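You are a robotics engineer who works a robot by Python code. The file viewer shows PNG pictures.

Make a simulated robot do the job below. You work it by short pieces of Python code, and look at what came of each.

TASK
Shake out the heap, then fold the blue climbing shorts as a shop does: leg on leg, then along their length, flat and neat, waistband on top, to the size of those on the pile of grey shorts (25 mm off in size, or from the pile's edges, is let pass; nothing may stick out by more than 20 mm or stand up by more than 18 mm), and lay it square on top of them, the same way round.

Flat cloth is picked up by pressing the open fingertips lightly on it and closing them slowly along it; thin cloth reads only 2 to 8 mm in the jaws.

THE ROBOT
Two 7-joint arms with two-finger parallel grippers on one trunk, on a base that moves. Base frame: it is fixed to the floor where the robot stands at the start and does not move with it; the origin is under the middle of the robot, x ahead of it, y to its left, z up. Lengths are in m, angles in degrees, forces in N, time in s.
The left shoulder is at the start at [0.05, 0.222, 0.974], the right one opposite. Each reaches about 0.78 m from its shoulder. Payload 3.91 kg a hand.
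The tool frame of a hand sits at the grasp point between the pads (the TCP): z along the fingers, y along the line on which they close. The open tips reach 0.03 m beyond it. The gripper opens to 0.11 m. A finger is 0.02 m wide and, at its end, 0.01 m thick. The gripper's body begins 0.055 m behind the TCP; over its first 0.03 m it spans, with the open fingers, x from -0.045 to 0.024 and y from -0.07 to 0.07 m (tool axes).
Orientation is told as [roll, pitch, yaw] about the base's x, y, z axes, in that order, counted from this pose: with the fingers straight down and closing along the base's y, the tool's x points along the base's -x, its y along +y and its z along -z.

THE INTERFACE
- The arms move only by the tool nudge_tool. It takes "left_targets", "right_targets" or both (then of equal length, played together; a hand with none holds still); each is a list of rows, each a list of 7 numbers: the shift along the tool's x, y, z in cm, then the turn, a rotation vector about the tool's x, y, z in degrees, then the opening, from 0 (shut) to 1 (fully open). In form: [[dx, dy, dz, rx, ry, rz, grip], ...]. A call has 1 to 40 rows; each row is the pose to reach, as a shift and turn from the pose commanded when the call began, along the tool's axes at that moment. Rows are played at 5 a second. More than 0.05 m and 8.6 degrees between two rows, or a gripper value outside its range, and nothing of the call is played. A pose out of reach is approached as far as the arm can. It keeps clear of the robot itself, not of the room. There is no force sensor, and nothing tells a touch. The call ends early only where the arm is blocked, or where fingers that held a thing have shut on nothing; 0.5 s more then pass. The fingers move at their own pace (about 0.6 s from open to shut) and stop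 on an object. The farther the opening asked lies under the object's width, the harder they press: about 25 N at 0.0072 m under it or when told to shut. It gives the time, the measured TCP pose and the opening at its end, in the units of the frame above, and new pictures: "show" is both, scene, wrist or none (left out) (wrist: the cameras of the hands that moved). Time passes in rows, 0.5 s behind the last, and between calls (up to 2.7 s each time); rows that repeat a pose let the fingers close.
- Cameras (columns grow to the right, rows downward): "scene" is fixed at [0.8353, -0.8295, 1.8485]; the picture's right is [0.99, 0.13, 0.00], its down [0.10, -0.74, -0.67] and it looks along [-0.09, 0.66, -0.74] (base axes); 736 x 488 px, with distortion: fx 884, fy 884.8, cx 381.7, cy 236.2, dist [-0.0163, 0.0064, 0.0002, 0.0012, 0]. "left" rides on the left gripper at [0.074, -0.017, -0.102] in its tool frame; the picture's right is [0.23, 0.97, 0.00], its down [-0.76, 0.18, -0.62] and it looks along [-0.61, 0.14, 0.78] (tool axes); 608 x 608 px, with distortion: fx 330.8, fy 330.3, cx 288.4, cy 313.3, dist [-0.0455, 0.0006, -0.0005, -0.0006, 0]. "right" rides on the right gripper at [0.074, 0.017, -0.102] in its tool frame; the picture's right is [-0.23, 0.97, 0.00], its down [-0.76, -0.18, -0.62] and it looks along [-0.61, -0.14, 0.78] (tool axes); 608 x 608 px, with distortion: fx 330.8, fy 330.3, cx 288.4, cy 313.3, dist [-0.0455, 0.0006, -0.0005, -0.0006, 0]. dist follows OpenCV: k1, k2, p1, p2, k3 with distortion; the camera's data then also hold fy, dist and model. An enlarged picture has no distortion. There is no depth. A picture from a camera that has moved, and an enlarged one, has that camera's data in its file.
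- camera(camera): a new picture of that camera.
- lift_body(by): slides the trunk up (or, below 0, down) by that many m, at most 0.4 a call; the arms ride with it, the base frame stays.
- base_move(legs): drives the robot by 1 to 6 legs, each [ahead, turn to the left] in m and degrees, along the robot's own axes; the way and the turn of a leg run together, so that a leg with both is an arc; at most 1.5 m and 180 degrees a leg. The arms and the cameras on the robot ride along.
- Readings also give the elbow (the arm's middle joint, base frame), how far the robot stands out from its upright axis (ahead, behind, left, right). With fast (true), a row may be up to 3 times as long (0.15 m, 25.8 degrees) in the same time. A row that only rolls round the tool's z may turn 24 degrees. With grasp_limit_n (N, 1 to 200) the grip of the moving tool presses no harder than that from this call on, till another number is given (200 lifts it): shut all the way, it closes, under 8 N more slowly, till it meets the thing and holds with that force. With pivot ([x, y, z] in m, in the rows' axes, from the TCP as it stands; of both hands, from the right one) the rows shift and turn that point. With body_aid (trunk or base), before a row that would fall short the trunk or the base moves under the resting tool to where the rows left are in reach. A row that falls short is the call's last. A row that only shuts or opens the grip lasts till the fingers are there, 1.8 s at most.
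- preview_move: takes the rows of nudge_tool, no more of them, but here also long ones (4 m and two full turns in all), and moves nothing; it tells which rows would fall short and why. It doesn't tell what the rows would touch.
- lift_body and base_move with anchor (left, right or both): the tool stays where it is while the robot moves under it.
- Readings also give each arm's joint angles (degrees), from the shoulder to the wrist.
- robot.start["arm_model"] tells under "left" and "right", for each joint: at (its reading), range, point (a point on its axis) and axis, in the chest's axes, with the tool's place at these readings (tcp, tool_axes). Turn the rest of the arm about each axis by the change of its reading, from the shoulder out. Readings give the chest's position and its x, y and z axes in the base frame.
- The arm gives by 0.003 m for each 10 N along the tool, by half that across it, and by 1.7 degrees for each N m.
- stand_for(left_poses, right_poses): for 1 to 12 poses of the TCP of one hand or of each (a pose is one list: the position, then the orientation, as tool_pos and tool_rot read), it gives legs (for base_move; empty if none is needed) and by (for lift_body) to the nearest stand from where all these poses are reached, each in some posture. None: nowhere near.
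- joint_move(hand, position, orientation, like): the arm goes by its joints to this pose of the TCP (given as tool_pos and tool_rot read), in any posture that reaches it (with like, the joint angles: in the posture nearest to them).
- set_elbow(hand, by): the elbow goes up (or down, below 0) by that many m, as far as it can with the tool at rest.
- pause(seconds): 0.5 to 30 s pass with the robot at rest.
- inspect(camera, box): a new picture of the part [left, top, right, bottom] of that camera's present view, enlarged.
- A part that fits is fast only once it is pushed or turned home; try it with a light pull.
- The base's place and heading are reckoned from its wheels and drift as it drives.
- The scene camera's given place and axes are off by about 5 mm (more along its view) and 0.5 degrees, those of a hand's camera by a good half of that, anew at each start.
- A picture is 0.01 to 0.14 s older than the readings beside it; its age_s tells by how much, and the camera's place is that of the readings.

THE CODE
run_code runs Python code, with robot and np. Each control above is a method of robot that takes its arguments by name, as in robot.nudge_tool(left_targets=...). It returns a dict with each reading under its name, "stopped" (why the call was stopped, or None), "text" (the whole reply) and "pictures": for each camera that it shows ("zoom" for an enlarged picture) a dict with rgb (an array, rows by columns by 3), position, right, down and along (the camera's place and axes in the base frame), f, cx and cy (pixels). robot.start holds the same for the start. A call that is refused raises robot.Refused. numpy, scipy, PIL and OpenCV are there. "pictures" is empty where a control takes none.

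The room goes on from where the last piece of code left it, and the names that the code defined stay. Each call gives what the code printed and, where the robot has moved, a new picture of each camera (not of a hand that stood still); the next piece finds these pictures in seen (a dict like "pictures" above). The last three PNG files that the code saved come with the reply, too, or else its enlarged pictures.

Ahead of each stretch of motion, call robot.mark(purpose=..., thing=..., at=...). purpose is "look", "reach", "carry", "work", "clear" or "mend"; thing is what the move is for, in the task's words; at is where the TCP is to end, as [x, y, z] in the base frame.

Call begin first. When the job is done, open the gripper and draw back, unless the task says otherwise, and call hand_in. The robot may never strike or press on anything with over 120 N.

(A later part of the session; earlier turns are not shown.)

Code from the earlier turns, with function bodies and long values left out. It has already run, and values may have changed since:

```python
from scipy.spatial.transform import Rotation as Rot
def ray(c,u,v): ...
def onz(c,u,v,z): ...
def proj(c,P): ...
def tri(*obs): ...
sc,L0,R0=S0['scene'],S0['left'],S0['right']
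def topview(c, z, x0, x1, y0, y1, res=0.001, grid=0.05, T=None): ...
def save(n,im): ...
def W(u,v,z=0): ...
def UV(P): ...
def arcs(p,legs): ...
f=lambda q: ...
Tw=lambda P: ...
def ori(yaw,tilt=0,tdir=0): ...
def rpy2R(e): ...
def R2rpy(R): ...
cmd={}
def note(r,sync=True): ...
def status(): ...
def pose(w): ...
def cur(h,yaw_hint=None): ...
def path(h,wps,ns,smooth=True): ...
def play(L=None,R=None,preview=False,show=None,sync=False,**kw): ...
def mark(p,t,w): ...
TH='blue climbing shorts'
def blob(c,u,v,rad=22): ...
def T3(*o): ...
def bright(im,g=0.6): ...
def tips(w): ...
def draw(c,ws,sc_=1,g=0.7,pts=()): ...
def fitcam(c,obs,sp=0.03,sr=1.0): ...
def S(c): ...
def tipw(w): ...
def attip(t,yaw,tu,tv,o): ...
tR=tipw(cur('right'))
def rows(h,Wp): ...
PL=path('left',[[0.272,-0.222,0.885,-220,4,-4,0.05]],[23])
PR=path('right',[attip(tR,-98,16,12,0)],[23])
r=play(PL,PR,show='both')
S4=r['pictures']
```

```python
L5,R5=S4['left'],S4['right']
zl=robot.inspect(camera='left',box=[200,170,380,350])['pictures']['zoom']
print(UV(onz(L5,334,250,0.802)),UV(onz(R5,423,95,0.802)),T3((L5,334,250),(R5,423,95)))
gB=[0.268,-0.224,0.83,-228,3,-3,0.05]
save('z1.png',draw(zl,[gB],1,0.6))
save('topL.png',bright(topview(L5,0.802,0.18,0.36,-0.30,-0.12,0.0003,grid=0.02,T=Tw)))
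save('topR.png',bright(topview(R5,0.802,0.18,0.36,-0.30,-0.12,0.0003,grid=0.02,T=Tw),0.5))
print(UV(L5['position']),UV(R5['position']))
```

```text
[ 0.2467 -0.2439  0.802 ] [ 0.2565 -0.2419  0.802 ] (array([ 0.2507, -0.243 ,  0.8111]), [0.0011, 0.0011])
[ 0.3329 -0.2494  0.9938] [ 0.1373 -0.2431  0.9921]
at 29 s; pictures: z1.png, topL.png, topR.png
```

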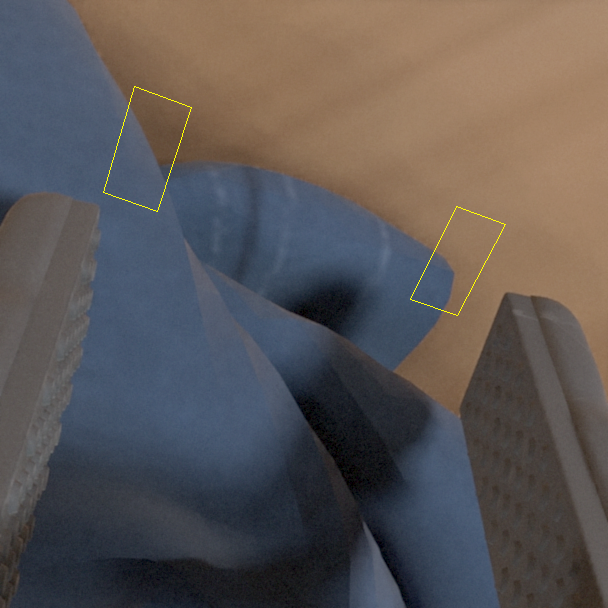

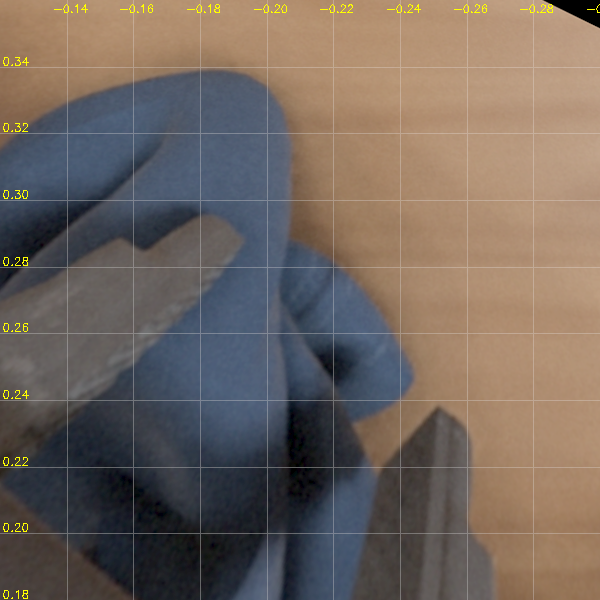

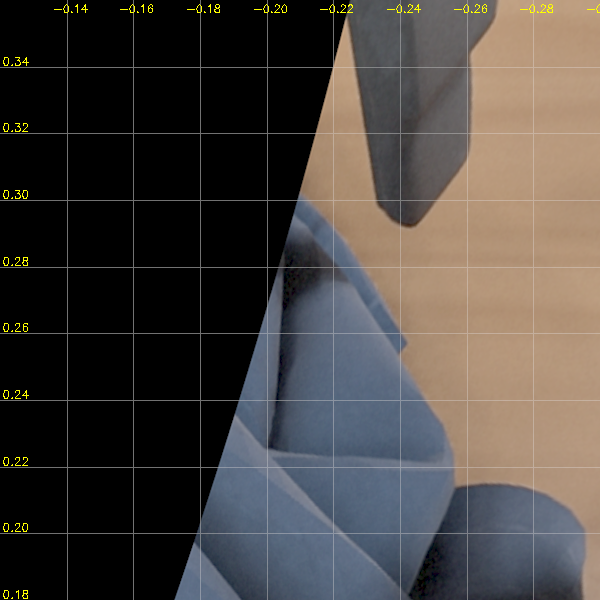

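```python
tB=np.array([0.2624,-0.2313,0.7985]); nn=np.array([-0.57,0.82,0])
w1=attip(tB-0.014*nn+[0,0,0.026],-229,5,-5,0.038); w2=attip(tB,-229,5,-5,0.038)
PL=path('left',[w1,w2,w2],[3,3,1])
p=play(PL,None,preview=True)
if 'every row is in reach' in p['text']:
    mark('reach',TH,w2)
    r=play(PL,None,show='both'); print(w2)
    zl=robot.inspect(camera='left',box=[180,170,400,390])['pictures']['zoom']; save('z1.png',bright(zl['rgb']))
    zl=robot.inspect(camera='right',box=[330,0,550,220])['pictures']['zoom']; save('z2.png',bright(zl['rgb'],0.5))
    zl=robot.inspect(camera='scene',box=[530,360,650,440])['pictures']['zoom']; save('z3.png',bright(zl['rgb']))
```

```text
left 7 rows, max step 0.014 m 4.4 deg
every row is in reach
left 7 rows, max step 0.014 m 4.4 deg
left uvz [ 0.2599 -0.2294  0.833 ] rot [-1.0, 7.3, 140.6] open 0.0371 j [98.2, -18.9, -92.7, 49.1, 96.1, -84.5, -161.0] elb [0.1168 0.0464 1.013 ]
right uvz [ 0.1408 -0.2904  0.8743] rot [14.4, 14.0, -86.2] open 0.0085 j [138.8, 73.0, -124.1, 134.5, -78.7, 71.7, -23.7] elb [-0.0827 -0.5612  1.044 ]
stopped None clock 31.2 chest [-0.2064 -0.0587  0.9741]
[np.float64(0.2597886467840052), np.float64(-0.22868864678400513), np.float64(0.8282718267622702), -229, 5, -5, 0.038]
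at 31 s; pictures: scene, left, z1.png, z2.png, z3.png
```

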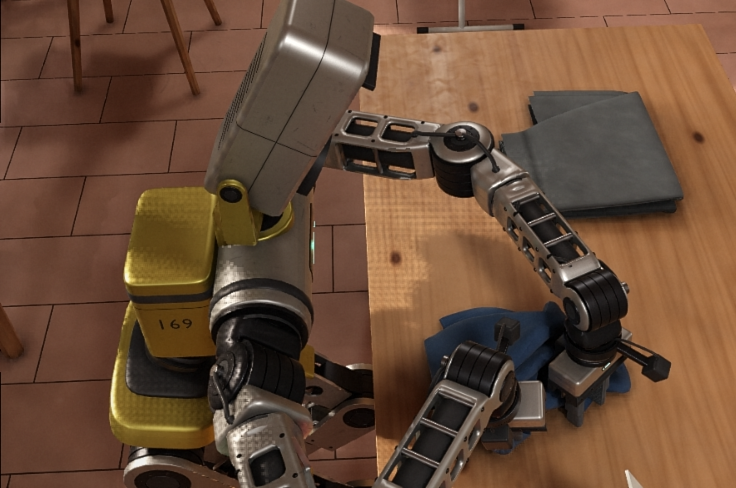

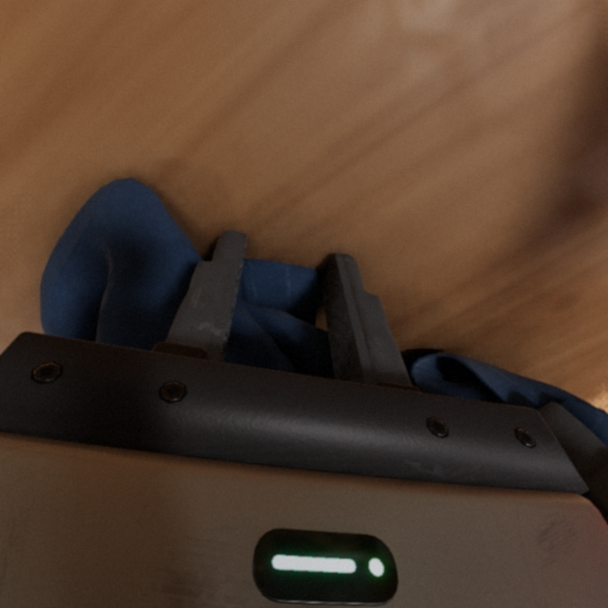

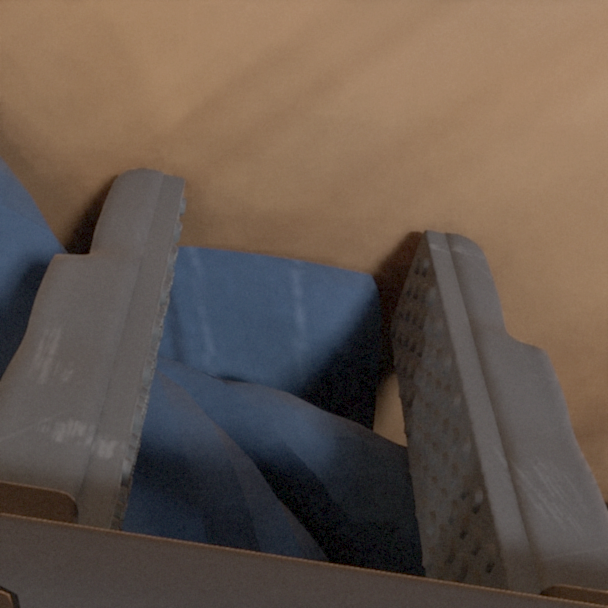

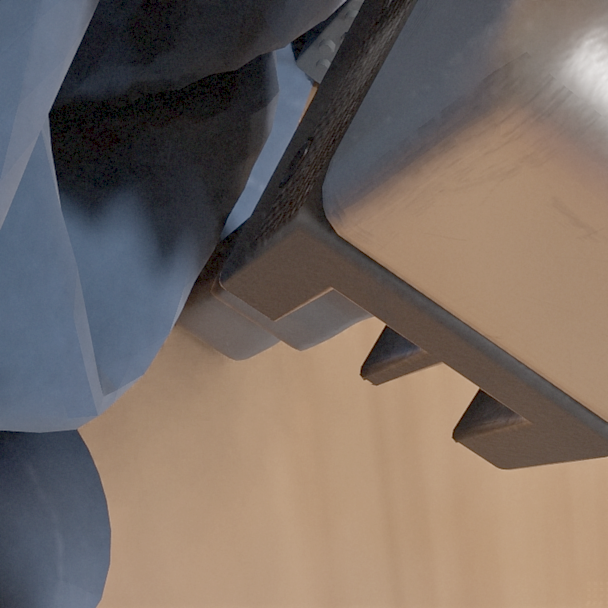

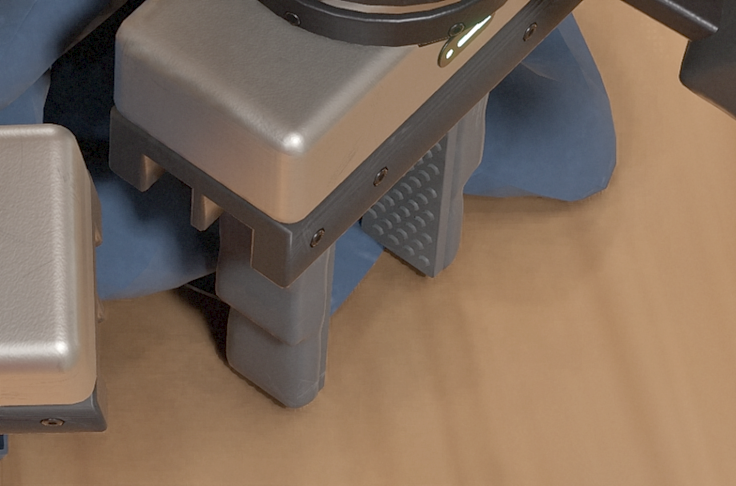

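```python
b=list(w2[:6]); b[2]+=0.001
PL=np.array([b+[o] for o in (0.032,0.026,0.020,0.014,0.0,0.0)])
r=play(PL,None,show='wrist')
zl=robot.inspect(camera='left',box=[180,170,400,390])['pictures']['zoom']; save('z1.png',bright(zl['rgb']))
zl=robot.inspect(camera='scene',box=[530,360,650,440])['pictures']['zoom']; save('z3.png',bright(zl['rgb']))
```

```text
left 6 rows, max step 0.001 m 0.0 deg
left uvz [ 0.2605 -0.2277  0.8338] rot [-0.8, 7.1, 141.1] open 0.0074 j [98.2, -18.7, -92.5, 49.0, 96.2, -84.8, -160.7] elb [0.117  0.0474 1.012 ]
right uvz [ 0.1407 -0.29    0.8747] rot [14.4, 14.0, -86.1] open 0.0085 j [138.9, 73.0, -124.0, 134.5, -78.6, 71.8, -23.7] elb [-0.0827 -0.5612  1.044 ]
stopped None clock 37.5 chest [-0.2065 -0.0583  0.974 ]
at 38 s; pictures: scene, left, z1.png, z3.png
```

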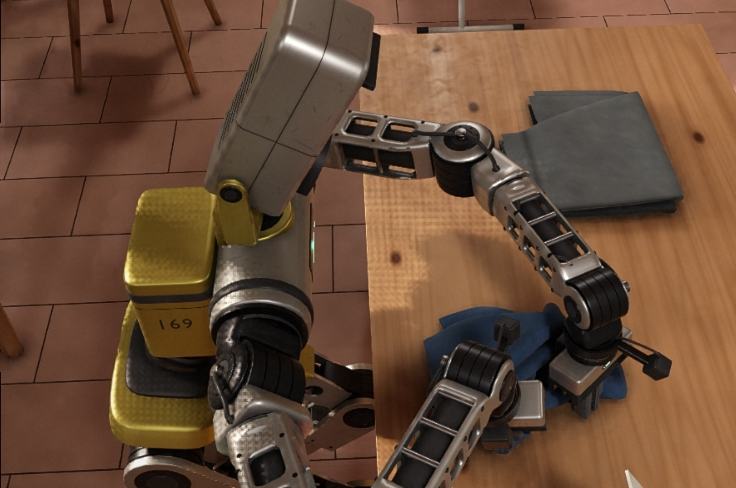

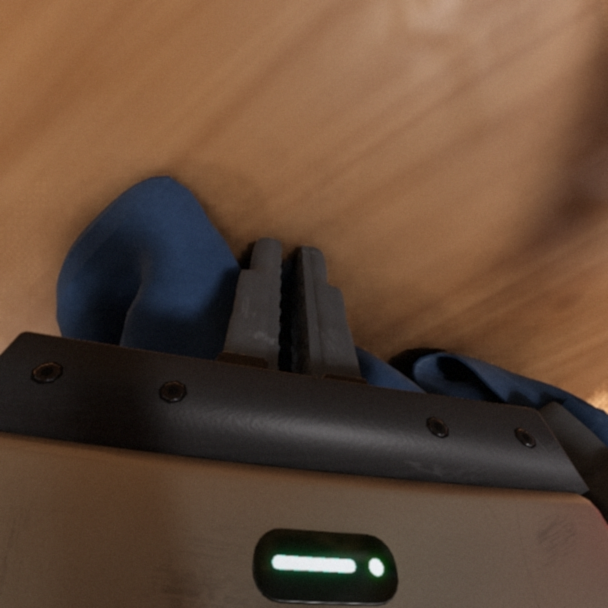

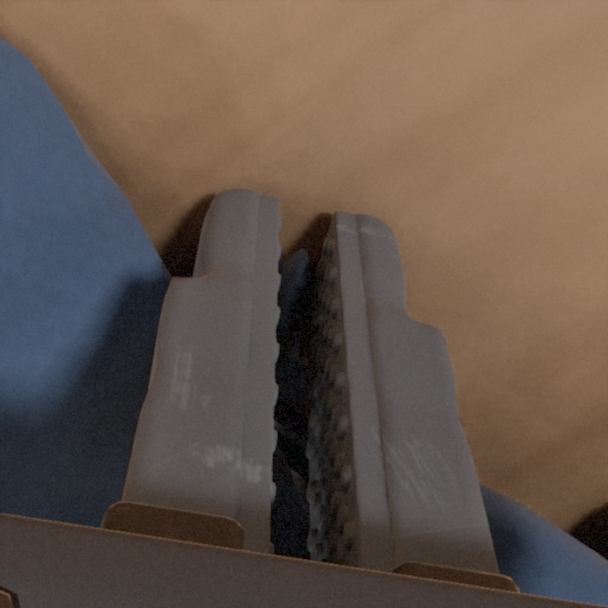

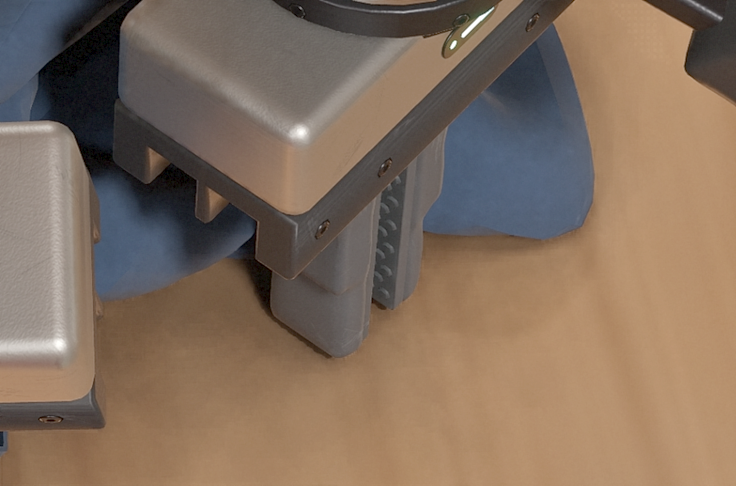

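```python
PL=path('left',[[0.262,-0.215,0.89,-215,8,-6,0],[0.25,-0.13,1.01,-150,20,-8,0],[0.22,-0.04,1.10,-95,35,0,0]],[3,9,8])
PR=path('right',[[0.15,-0.29,0.91,-97,17,10,0],[0.19,-0.285,1.01,-93,25,5,0],[0.22,-0.28,1.10,-90,35,0,0]],[3,9,8])
p=play(PL,PR,preview=True)
```

```text
left 20 rows, max step 0.022 m 7.9 deg
right 20 rows, max step 0.012 m 1.6 deg
every row is in reach
at 38 s; pictures: scene
```

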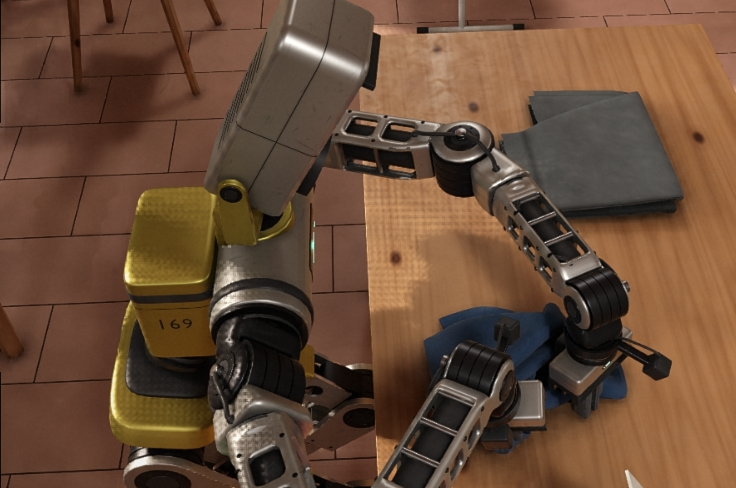

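```python
mark('work',TH,[0.22,-0.04,1.10])
r=play(PL,PR,show='both'); S5=r['pictures']
zl=robot.inspect(camera='scene',box=[400,130,700,488])['pictures']['zoom']; save('z3.png',bright(zl['rgb']))
save('z1.png',bright(S5['left']['rgb']));save('z2.png',bright(S5['right']['rgb']))
```

```text
left 20 rows, max step 0.022 m 7.9 deg
right 20 rows, max step 0.012 m 1.6 deg
left uvz [ 0.2198 -0.0399  1.1   ] rot [34.9, 2.9, -83.9] open 0.0051 j [132.4, 17.1, -84.8, 91.5, 97.2, -97.5, -19.4] elb [0.0589 0.2303 1.171 ]
right uvz [ 0.2201 -0.2801  1.1002] rot [34.9, -0.1, -80.1] open 0.0085 j [152.3, 48.9, -110.5, 104.8, -72.8, 86.3, -38.1] elb [-0.0546 -0.494   1.157 ]
stopped None clock 42.0 chest [-0.2058 -0.0588  0.9743]
at 43 s; pictures: scene, right, left, z3.png, z1.png, z2.png
```

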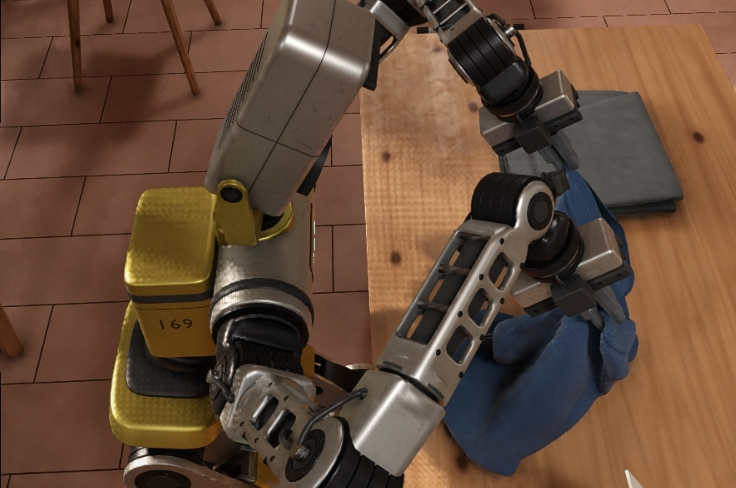

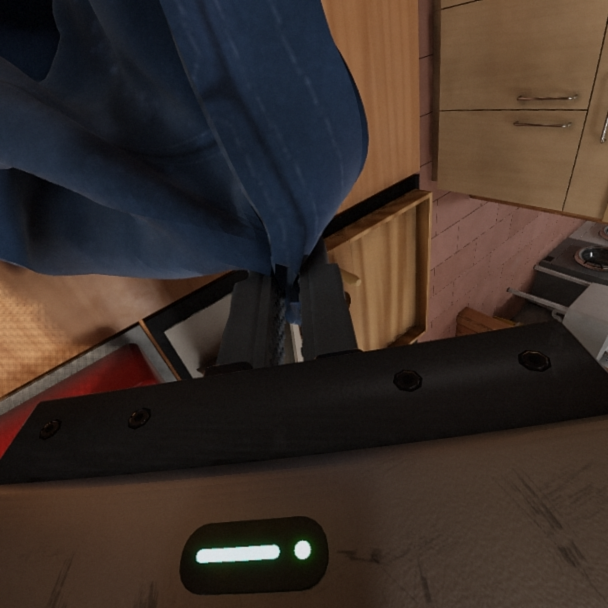

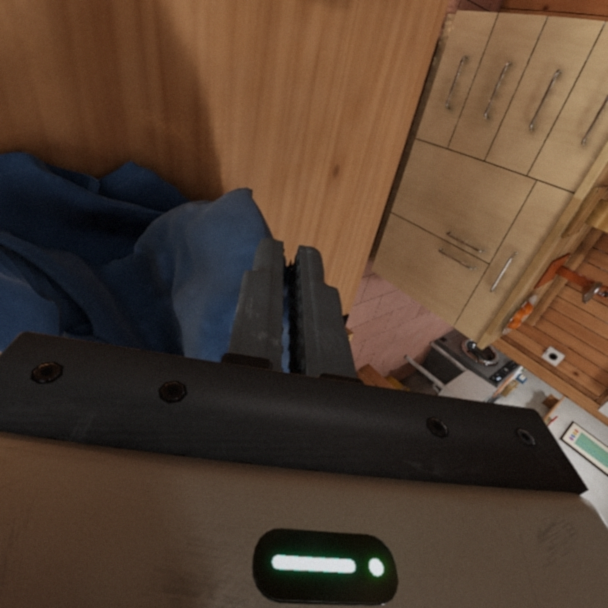

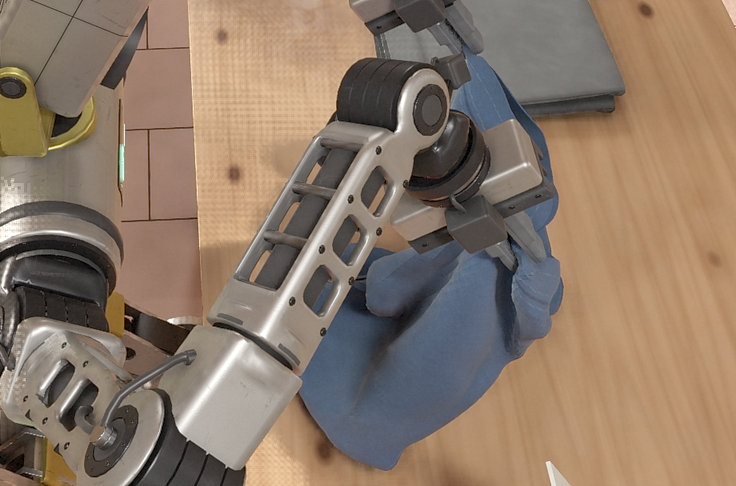

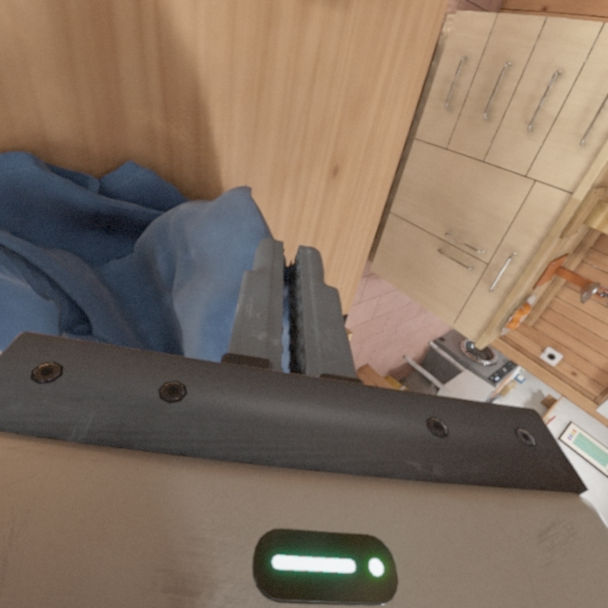

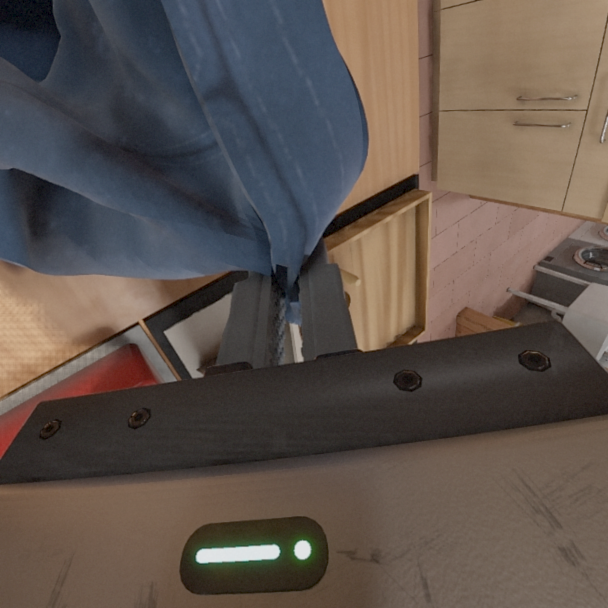

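```python
za=robot.inspect(camera='scene',box=[560,280,680,410])['pictures']['zoom']; save('z1.png',bright(za['rgb']))
zb=robot.inspect(camera='scene',box=[520,130,660,300])['pictures']['zoom']; save('z2.png',bright(zb['rgb']))
zc=robot.inspect(camera='left',box=[200,170,380,390])['pictures']['zoom']; save('z3.png',bright(zc['rgb']))
print(proj(S(sc),[W(*tipw(cur('right'))),W(*tipw(cur('left')))]))
```

```text
[[614.4375 321.0884]
 [572.1143 166.2091]]
at 43 s; pictures: z1.png, z2.png, z3.png
```

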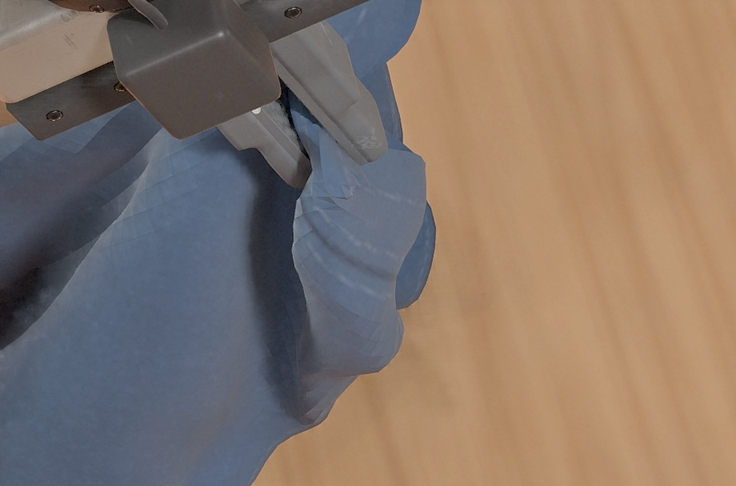

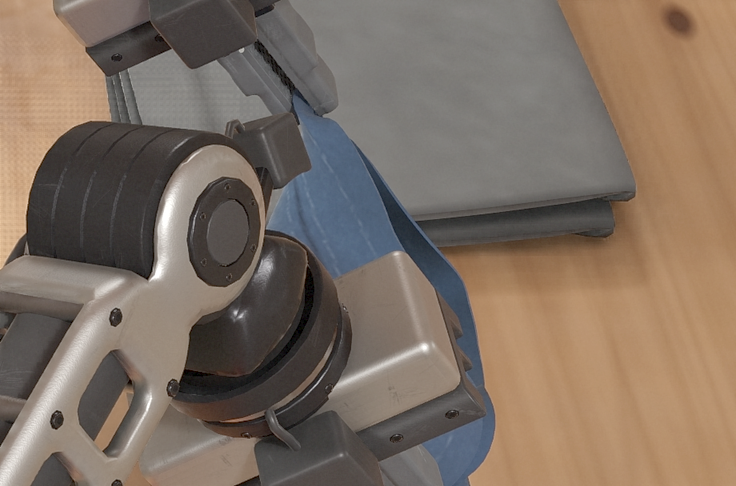

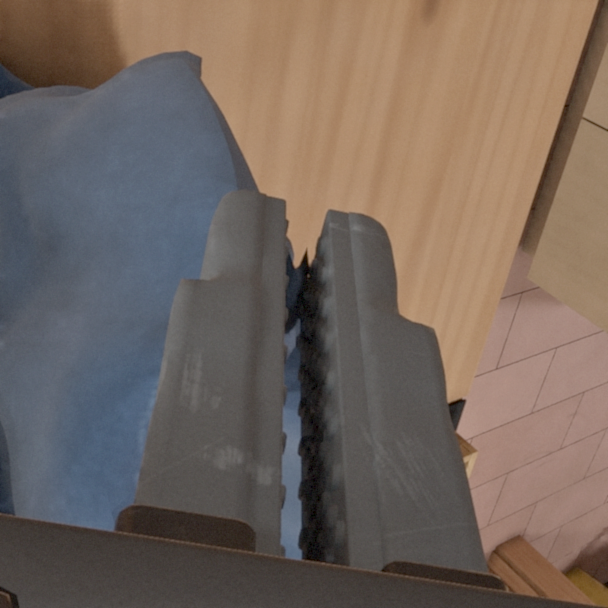

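```python
mark('work',TH,[-0.12,-0.04,1.10])
r=robot.base_move(legs=[[-0.34,0]]); note(r); status()
za=robot.inspect(camera='scene',box=[150,130,480,488])['pictures']['zoom']; save('z1.png',bright(za['rgb']))
```

```text
left uvz [-0.1119 -0.0402  1.1002] rot [34.8, 3.0, -84.0] open 0.0051 j [132.3, 17.0, -84.8, 91.3, 97.2, -97.6, -19.7] elb [-0.2732  0.2299  1.171 ]
right uvz [-0.1121 -0.2801  1.0998] rot [34.9, -0.1, -80.2] open 0.0085 j [152.2, 49.0, -110.6, 104.8, -72.8, 86.3, -38.1] elb [-0.3865 -0.4934  1.156 ]
stopped None clock 45.3 chest [-0.5382 -0.0586  0.9744]
at 46 s; pictures: scene, right, left, z1.png
```

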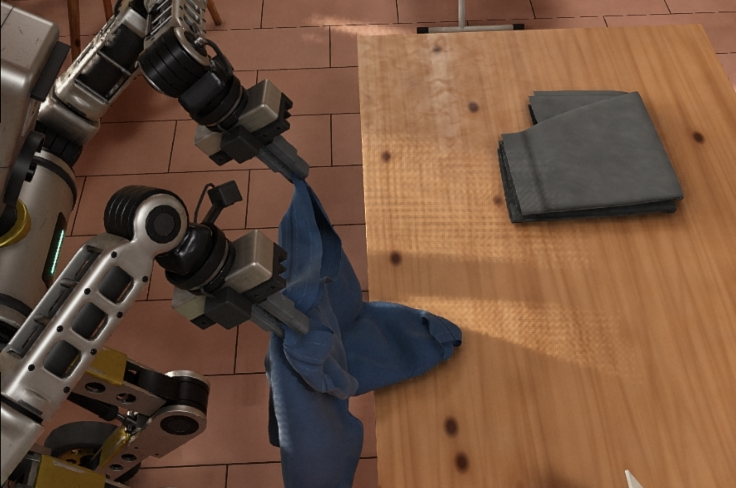

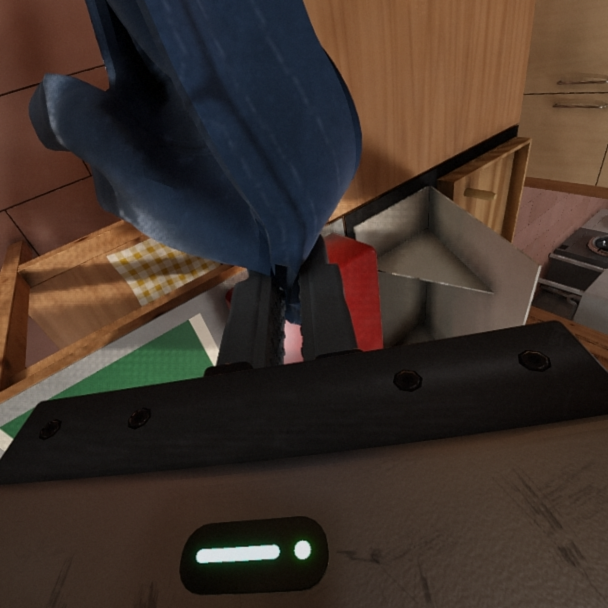

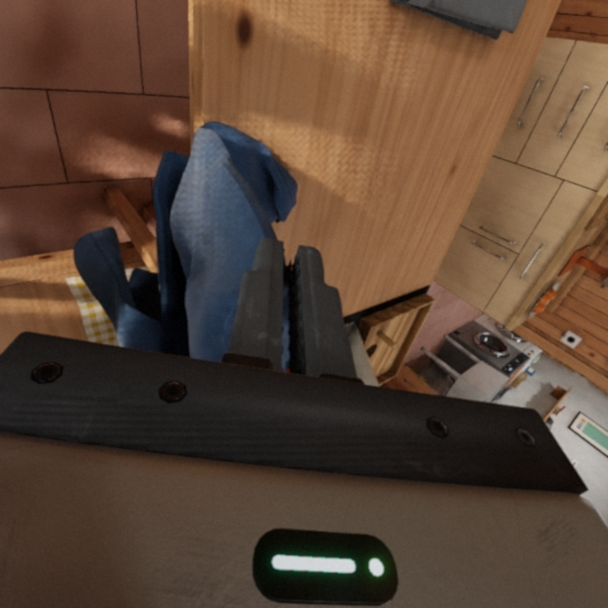

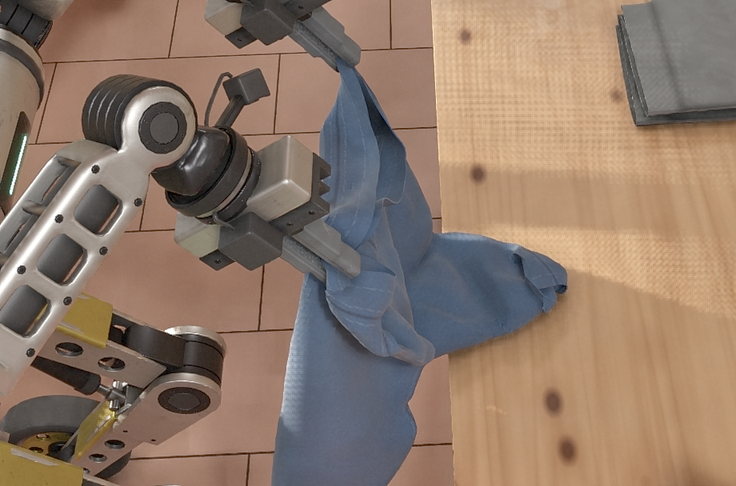

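```python
S6=dict(seen) if False else None
za=robot.inspect(camera='scene',box=[255,280,385,420])['pictures']['zoom']; save('z1.png',bright(za['rgb']))
zb=robot.inspect(camera='scene',box=[255,160,385,320])['pictures']['zoom']; save('z2.png',bright(zb['rgb']))
R6=robot.camera(camera='right')['pictures']['right']; L6=robot.camera(camera='left')['pictures']['left']
zc=robot.inspect(camera='right',box=[20,0,380,360])['pictures']['zoom']; save('z3.png',bright(zc['rgb'],0.5))
print(proj(S(sc),[W(*tipw(cur('right'))),W(*tipw(cur('left')))]))
```

```text
[[303.6709 332.5243]
 [306.5306 174.2195]]
at 50 s; pictures: z1.png, z2.png, z3.png
```

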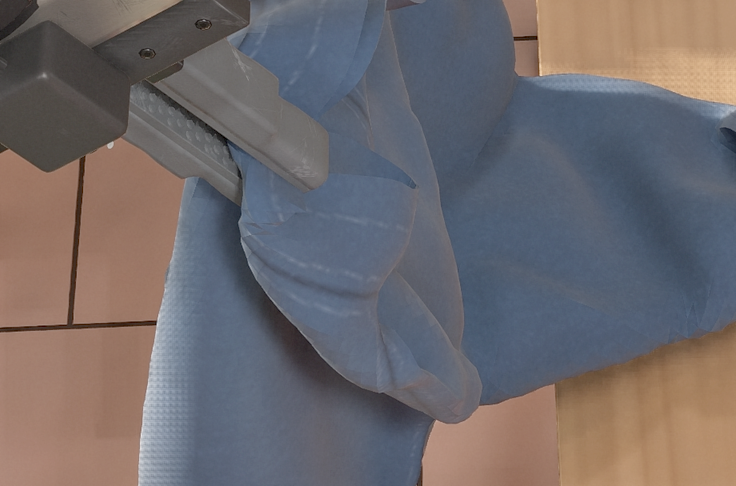

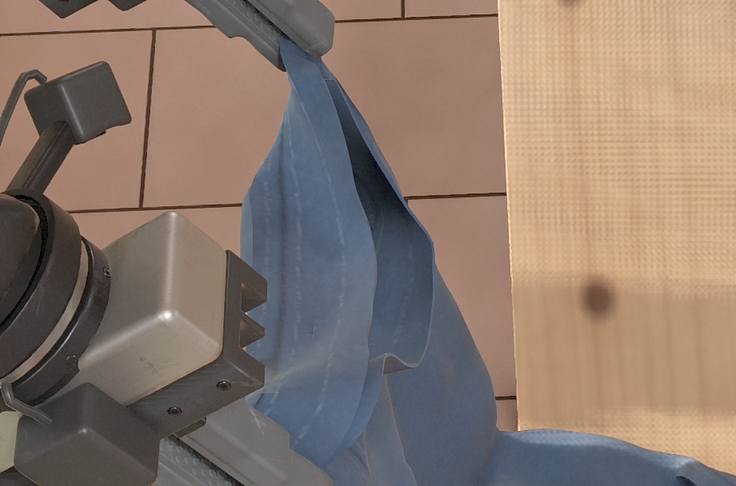

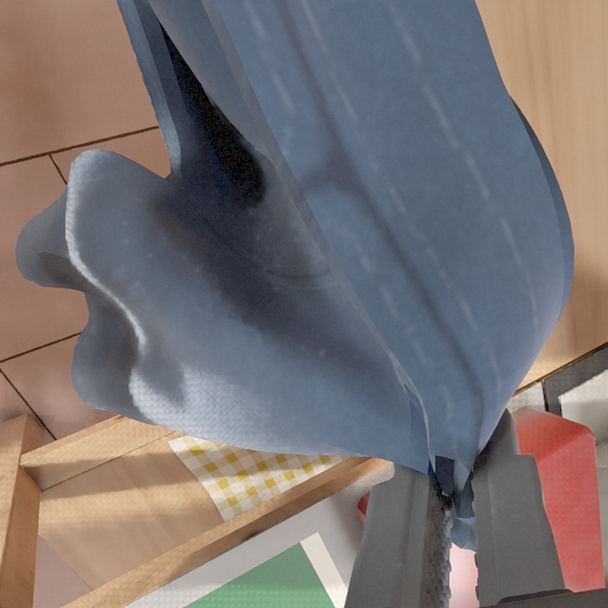

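```python
zp=robot.inspect(camera='scene',box=[485,75,695,235])['pictures']['zoom']
save('z1.png',bright(topview(S(zp),0.830,0.18,0.54,0.07,0.47,0.0005,T=Tw)))
save('z2.png',bright(zp['rgb']))
```

```text
at 52 s; pictures: z1.png, z2.png
```

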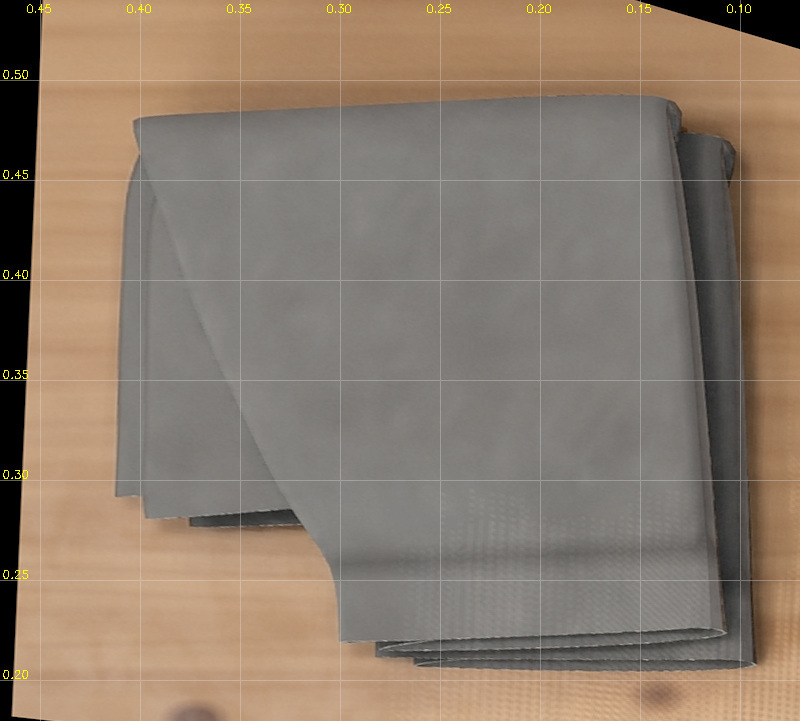

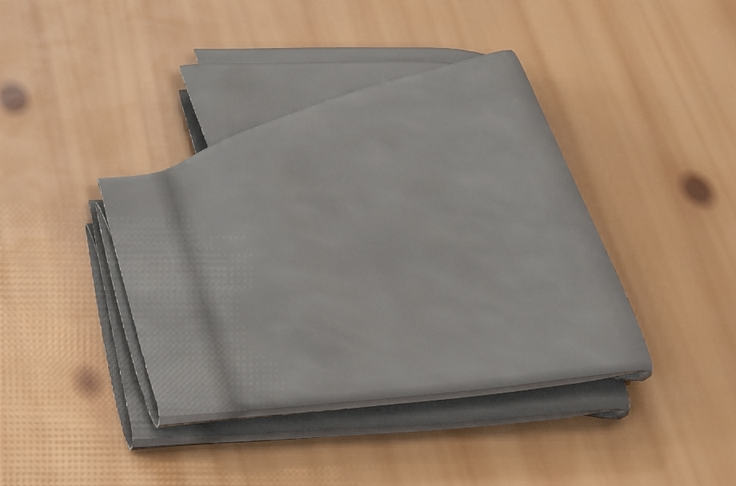

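```python
mark('work',TH,[-0.13,0.01,1.12])
def both(seq,sp=0.30,vc=-0.14):
    # seq rows: u,z,tilt
    L=np.array([[u,vc+sp/2,z,-90,t,0,0] for u,z,t in seq]); R=np.array([[u,vc-sp/2,z,-90,t,0,0] for u,z,t in seq]); return L,R
PL=path('left',[[-0.14,0.01,1.19,-90,42,0,0]],[4]); PR=path('right',[[-0.14,-0.285,1.19,-90,42,0,0]],[4])
seq=[]
for i in range(3): seq+=[(-0.165,1.07,36)]*2+[(-0.125,1.20,44)]*2
seq+=[(-0.14,1.13,38)]*3
L,R=both(seq,0.295,-0.1375)
PL=np.r_[PL,L];PR=np.r_[PR,R]
p=play(PL,PR,preview=True)
if 'every row is in reach' in p['text']:
    r=play(PL,PR,show='both',fast=True); S6=r['pictures']
    za=robot.inspect(camera='scene',box=[150,100,480,488])['pictures']['zoom']; save('z1.png',bright(za['rgb']))
```

```text
left 19 rows, max step 0.136 m 8.0 deg
right 19 rows, max step 0.136 m 8.0 deg
every row is in reach
left 19 rows, max step 0.136 m 8.0 deg
right 19 rows, max step 0.136 m 8.0 deg
clock: 54.1
left_tool_pos: [0.5599, -0.0153, 1.1428]
left_tool_rot: [40.5, 0.1, -79.9]
left_opening: 0.0
left_joint angles: [137.0, 25.9, -80.4, 98.5, 97.8, -101.6, -15.9]
left_elbow: [0.359, 0.218, 1.179]
right_tool_pos: [0.6115, -0.3052, 1.1428]
right_tool_rot: [40.3, -0.2, -79.9]
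right_opening: 0.0085
right_joint angles: [150.5, 51.9, -97.8, 105.9, -75.8, 94.4, -36.6]
right_elbow: [0.406, -0.564, 1.147]
left joints allow a turn about the tool's z of: [150.0, -190.0]
right joints allow a turn about the tool's z of: [210.0, -130.0]
trunk travel left (down, up): [-0.217, 0.266]
robot x, y, heading: [0.1841, -0.1526, 9.8]
stands out: [0.43, 0.29, 0.4, 0.51]
chest position: [0.1827, -0.1512, 0.9746]
chest axes: [[0.9857, 0.1685, 0.0], [-0.1685, 0.9857, 0.0], [0.0, 0.0, 1.0]]
stopped in row 7 (left hand): the held thing left the tool; the commanded pose is now the measured one
left uvz [-0.1436  0.0098  1.1428] rot [40.5, 0.1, -79.9] open 0.0 j [137.0, 25.9, -80.4, 98.5, 97.8, -101.6, -15.9] elb [-0.3009  0.2744  1.179 ]
right uvz [-0.1431 -0.2847  1.1428] rot [40.3, -0.2, -79.9] open 0.0085 j [150.5, 51.9, -97.8, 105.9, -75.8, 94.4, -36.6] elb [-0.3904 -0.5039  1.147 ]
stopped stopped in row 7 (left hand): the held thing left the tool; the commanded pose is now the measured one clock 54.1 chest [-0.5387 -0.0586  0.9746]
at 55 s; pictures: scene, right, left, z1.png
```

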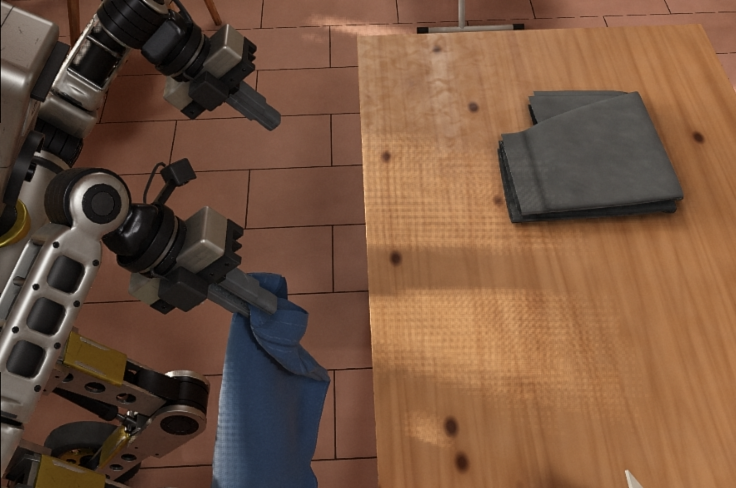

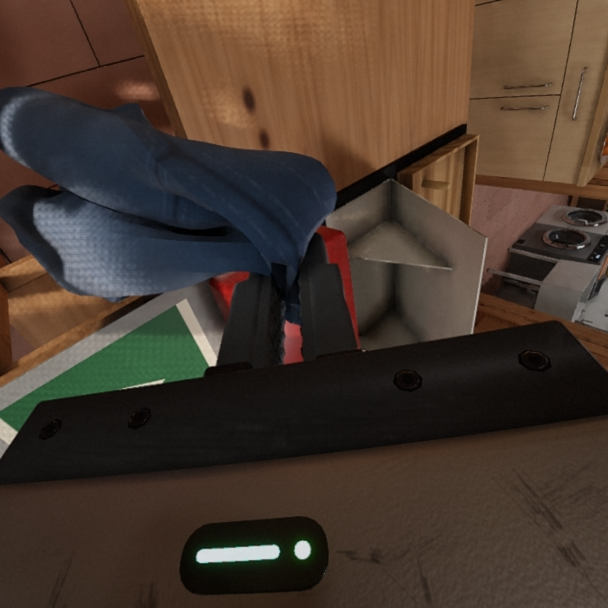

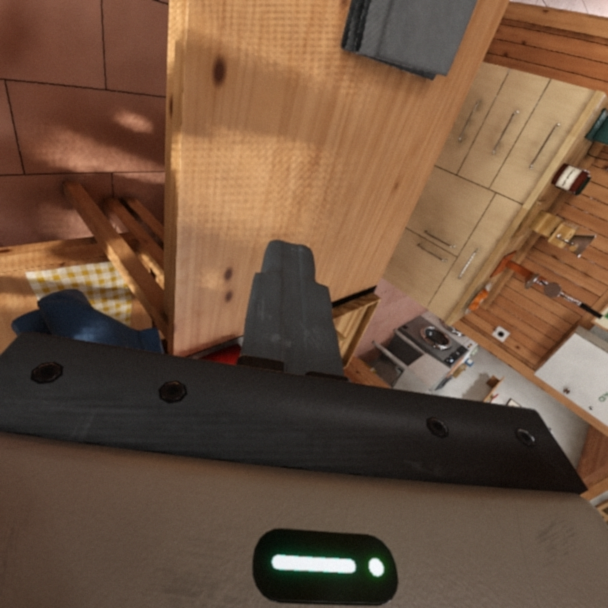

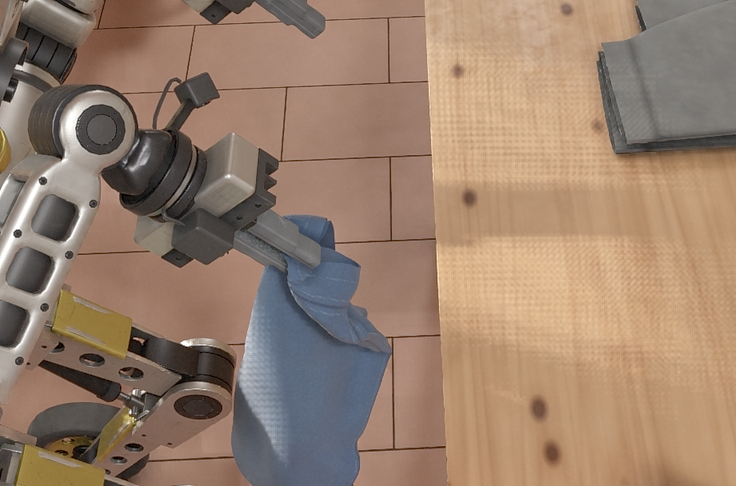

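```python
R7=robot.camera(camera='right')['pictures']['right']
zc=robot.inspect(camera='right',box=[0,30,340,370])['pictures']['zoom']; save('z3.png',bright(zc['rgb'],0.55))
zl=robot.inspect(camera='left',box=[0,230,190,420])['pictures']['zoom']; save('z2.png',bright(zl['rgb'],0.55))
za=robot.inspect(camera='scene',box=[190,250,370,488])['pictures']['zoom']; save('z1.png',bright(za['rgb']))
print(UV(R7['position']))
```

```text
[-0.1966 -0.211   1.2311]
at 59 s; pictures: z3.png, z2.png, z1.png
```

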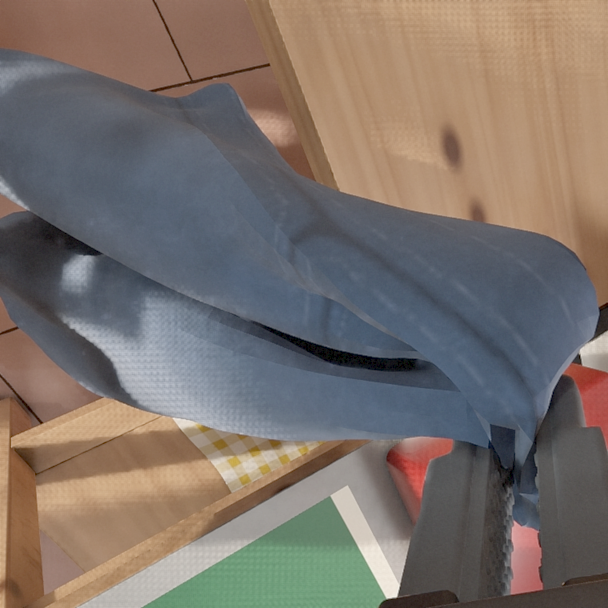

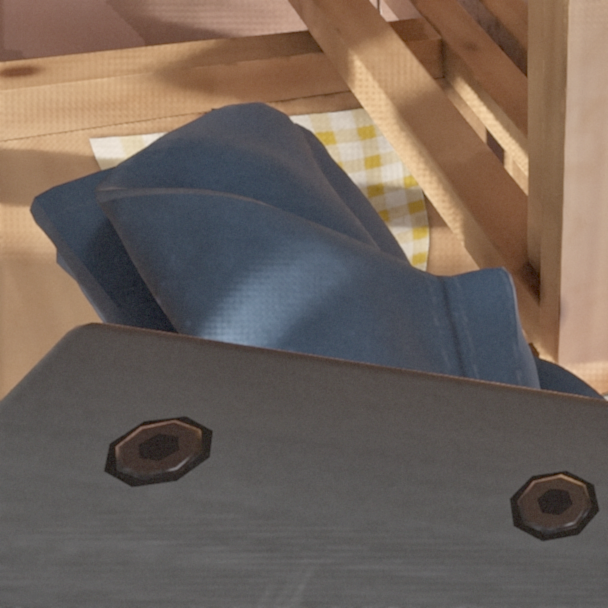

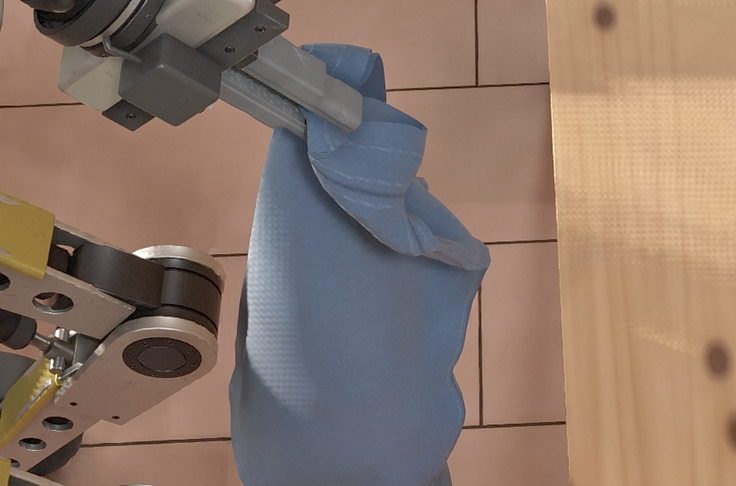

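```python
print('corner',T3((zl,510,270),(zc,228,86)))
print('line end',T3((zl,440,277),(zc,190,97)))
print('hem',UV(onz(zl,100,192,0.65)),UV(onz(zl,32,208,0.6)))
print(UV(zl['position']))
for z in (0.8,0.85,0.9,0.95): print(UV(onz(zl,510,270,z)),UV(onz(zl,440,277,z)),UV(onz(zl,535,385,z)),proj(zc,onz(zl,510,270,z)))
```

```text
corner (array([-0.0969, -0.1881,  0.9186]), [0.0015, 0.0015])
line end (array([-0.1167, -0.1885,  0.9124]), [0.0056, 0.0056])
hem [-0.2032 -0.3049  0.65  ] [-0.2328 -0.342   0.6   ]
[-0.2223  0.0826  1.2093]
[-0.0481 -0.2981  0.8   ] [-0.0848 -0.2898  0.8   ] [-0.0339 -0.3963  0.8   ] [[327.0626 280.3336]]
[-0.0694 -0.2516  0.85  ] [-0.1016 -0.2443  0.85  ] [-0.0569 -0.3378  0.85  ] [[295.2272 222.5415]]
[-0.0907 -0.2051  0.9   ] [-0.1184 -0.1988  0.9   ] [-0.0799 -0.2793  0.9   ] [[246.3559 133.8235]]
[-0.112  -0.1586  0.95  ] [-0.1352 -0.1533  0.95  ] [-0.103  -0.2208  0.95  ] [[161.7792 -19.7117]]
at 59 s; pictures: none, as the robot has not moved
```

```python
print(cur('left'),cur('right'))
def pol(t,d): return t*np.cos(np.radians(d)),t*np.sin(np.radians(d))
PL=path('left',[[-0.083,-0.11,1.0,-100,*pol(55,-100),0.07]],[10])
p=play(PL,None,preview=True)
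if 'every row is in reach' in p['text']:
    mark('mend',TH,[-0.097,-0.19,0.94])
    r=play(PL,None,show='both'); L8=r['pictures']['left']; save('z1.png',bright(L8['rgb']))
    zc=robot.inspect(camera='right',box=[0,30,340,370])['pictures']['zoom']; save('z3.png',bright(zc['rgb'],0.55))
```

```text
[ -0.1436   0.0098   1.1428 -89.9369  40.4998   0.1534   0.    ] [ -0.1431  -0.2847   1.1428 -89.8266  40.3003  -0.0955   0.    ]
left 10 rows, max step 0.020 m 7.1 deg
every row is in reach
left 10 rows, max step 0.020 m 7.1 deg
left uvz [-0.0829 -0.1104  1.0002] rot [-0.1, -55.3, -89.8] open 0.0705 j [92.0, 22.9, -66.9, 82.3, 123.0, -69.9, -38.9] elb [-0.2059  0.2607  0.992 ]
right uvz [-0.1432 -0.2849  1.1426] rot [40.3, -0.1, -79.9] open 0.0085 j [150.5, 51.9, -97.8, 106.0, -75.7, 94.4, -36.6] elb [-0.3904 -0.5039  1.147 ]
stopped None clock 64.6 chest [-0.5387 -0.0586  0.9746]
at 65 s; pictures: scene, left, z1.png, z3.png
```

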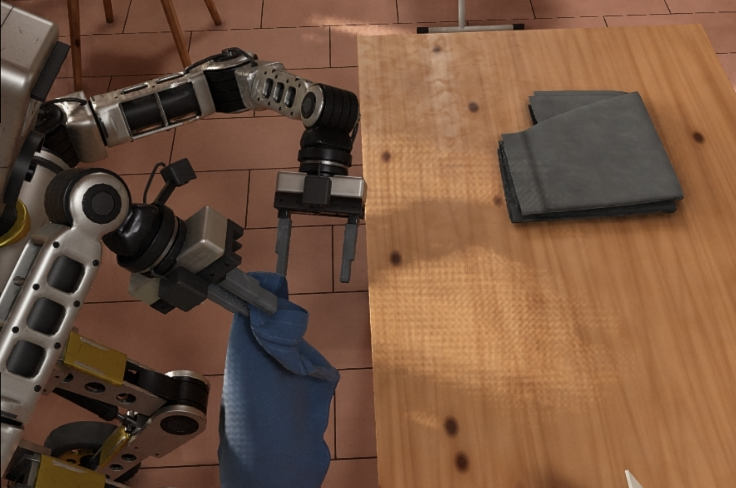

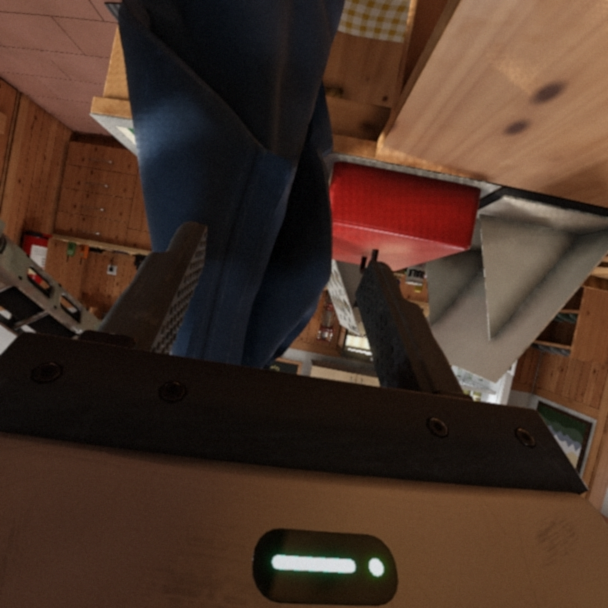

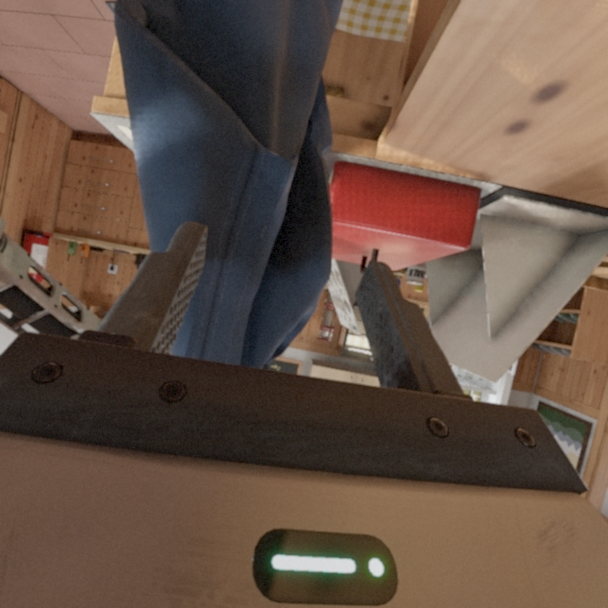

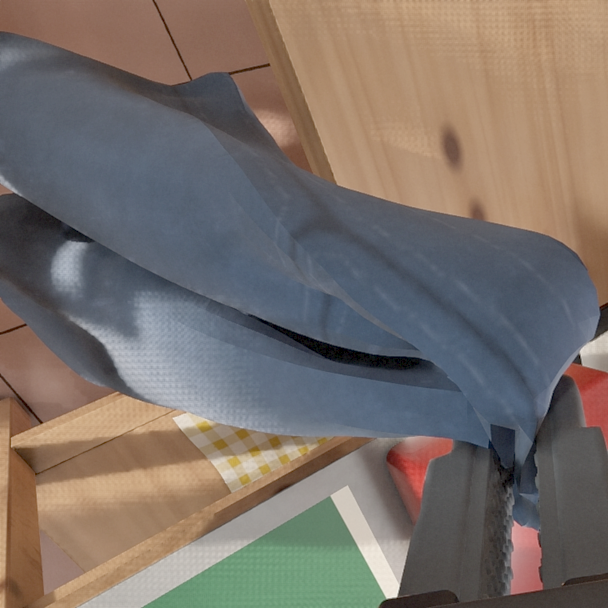

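```python
zl=robot.inspect(camera='left',box=[130,90,410,370])['pictures']['zoom']; save('z1.png',bright(zl['rgb'],0.5))
zc=robot.inspect(camera='right',box=[70,40,230,200])['pictures']['zoom']; save('z3.png',bright(zc['rgb'],0.5))
za=robot.inspect(camera='scene',box=[240,240,380,410])['pictures']['zoom']; save('z2.png',bright(za['rgb']))
```

```text
at 66 s; pictures: z1.png, z3.png, z2.png
```

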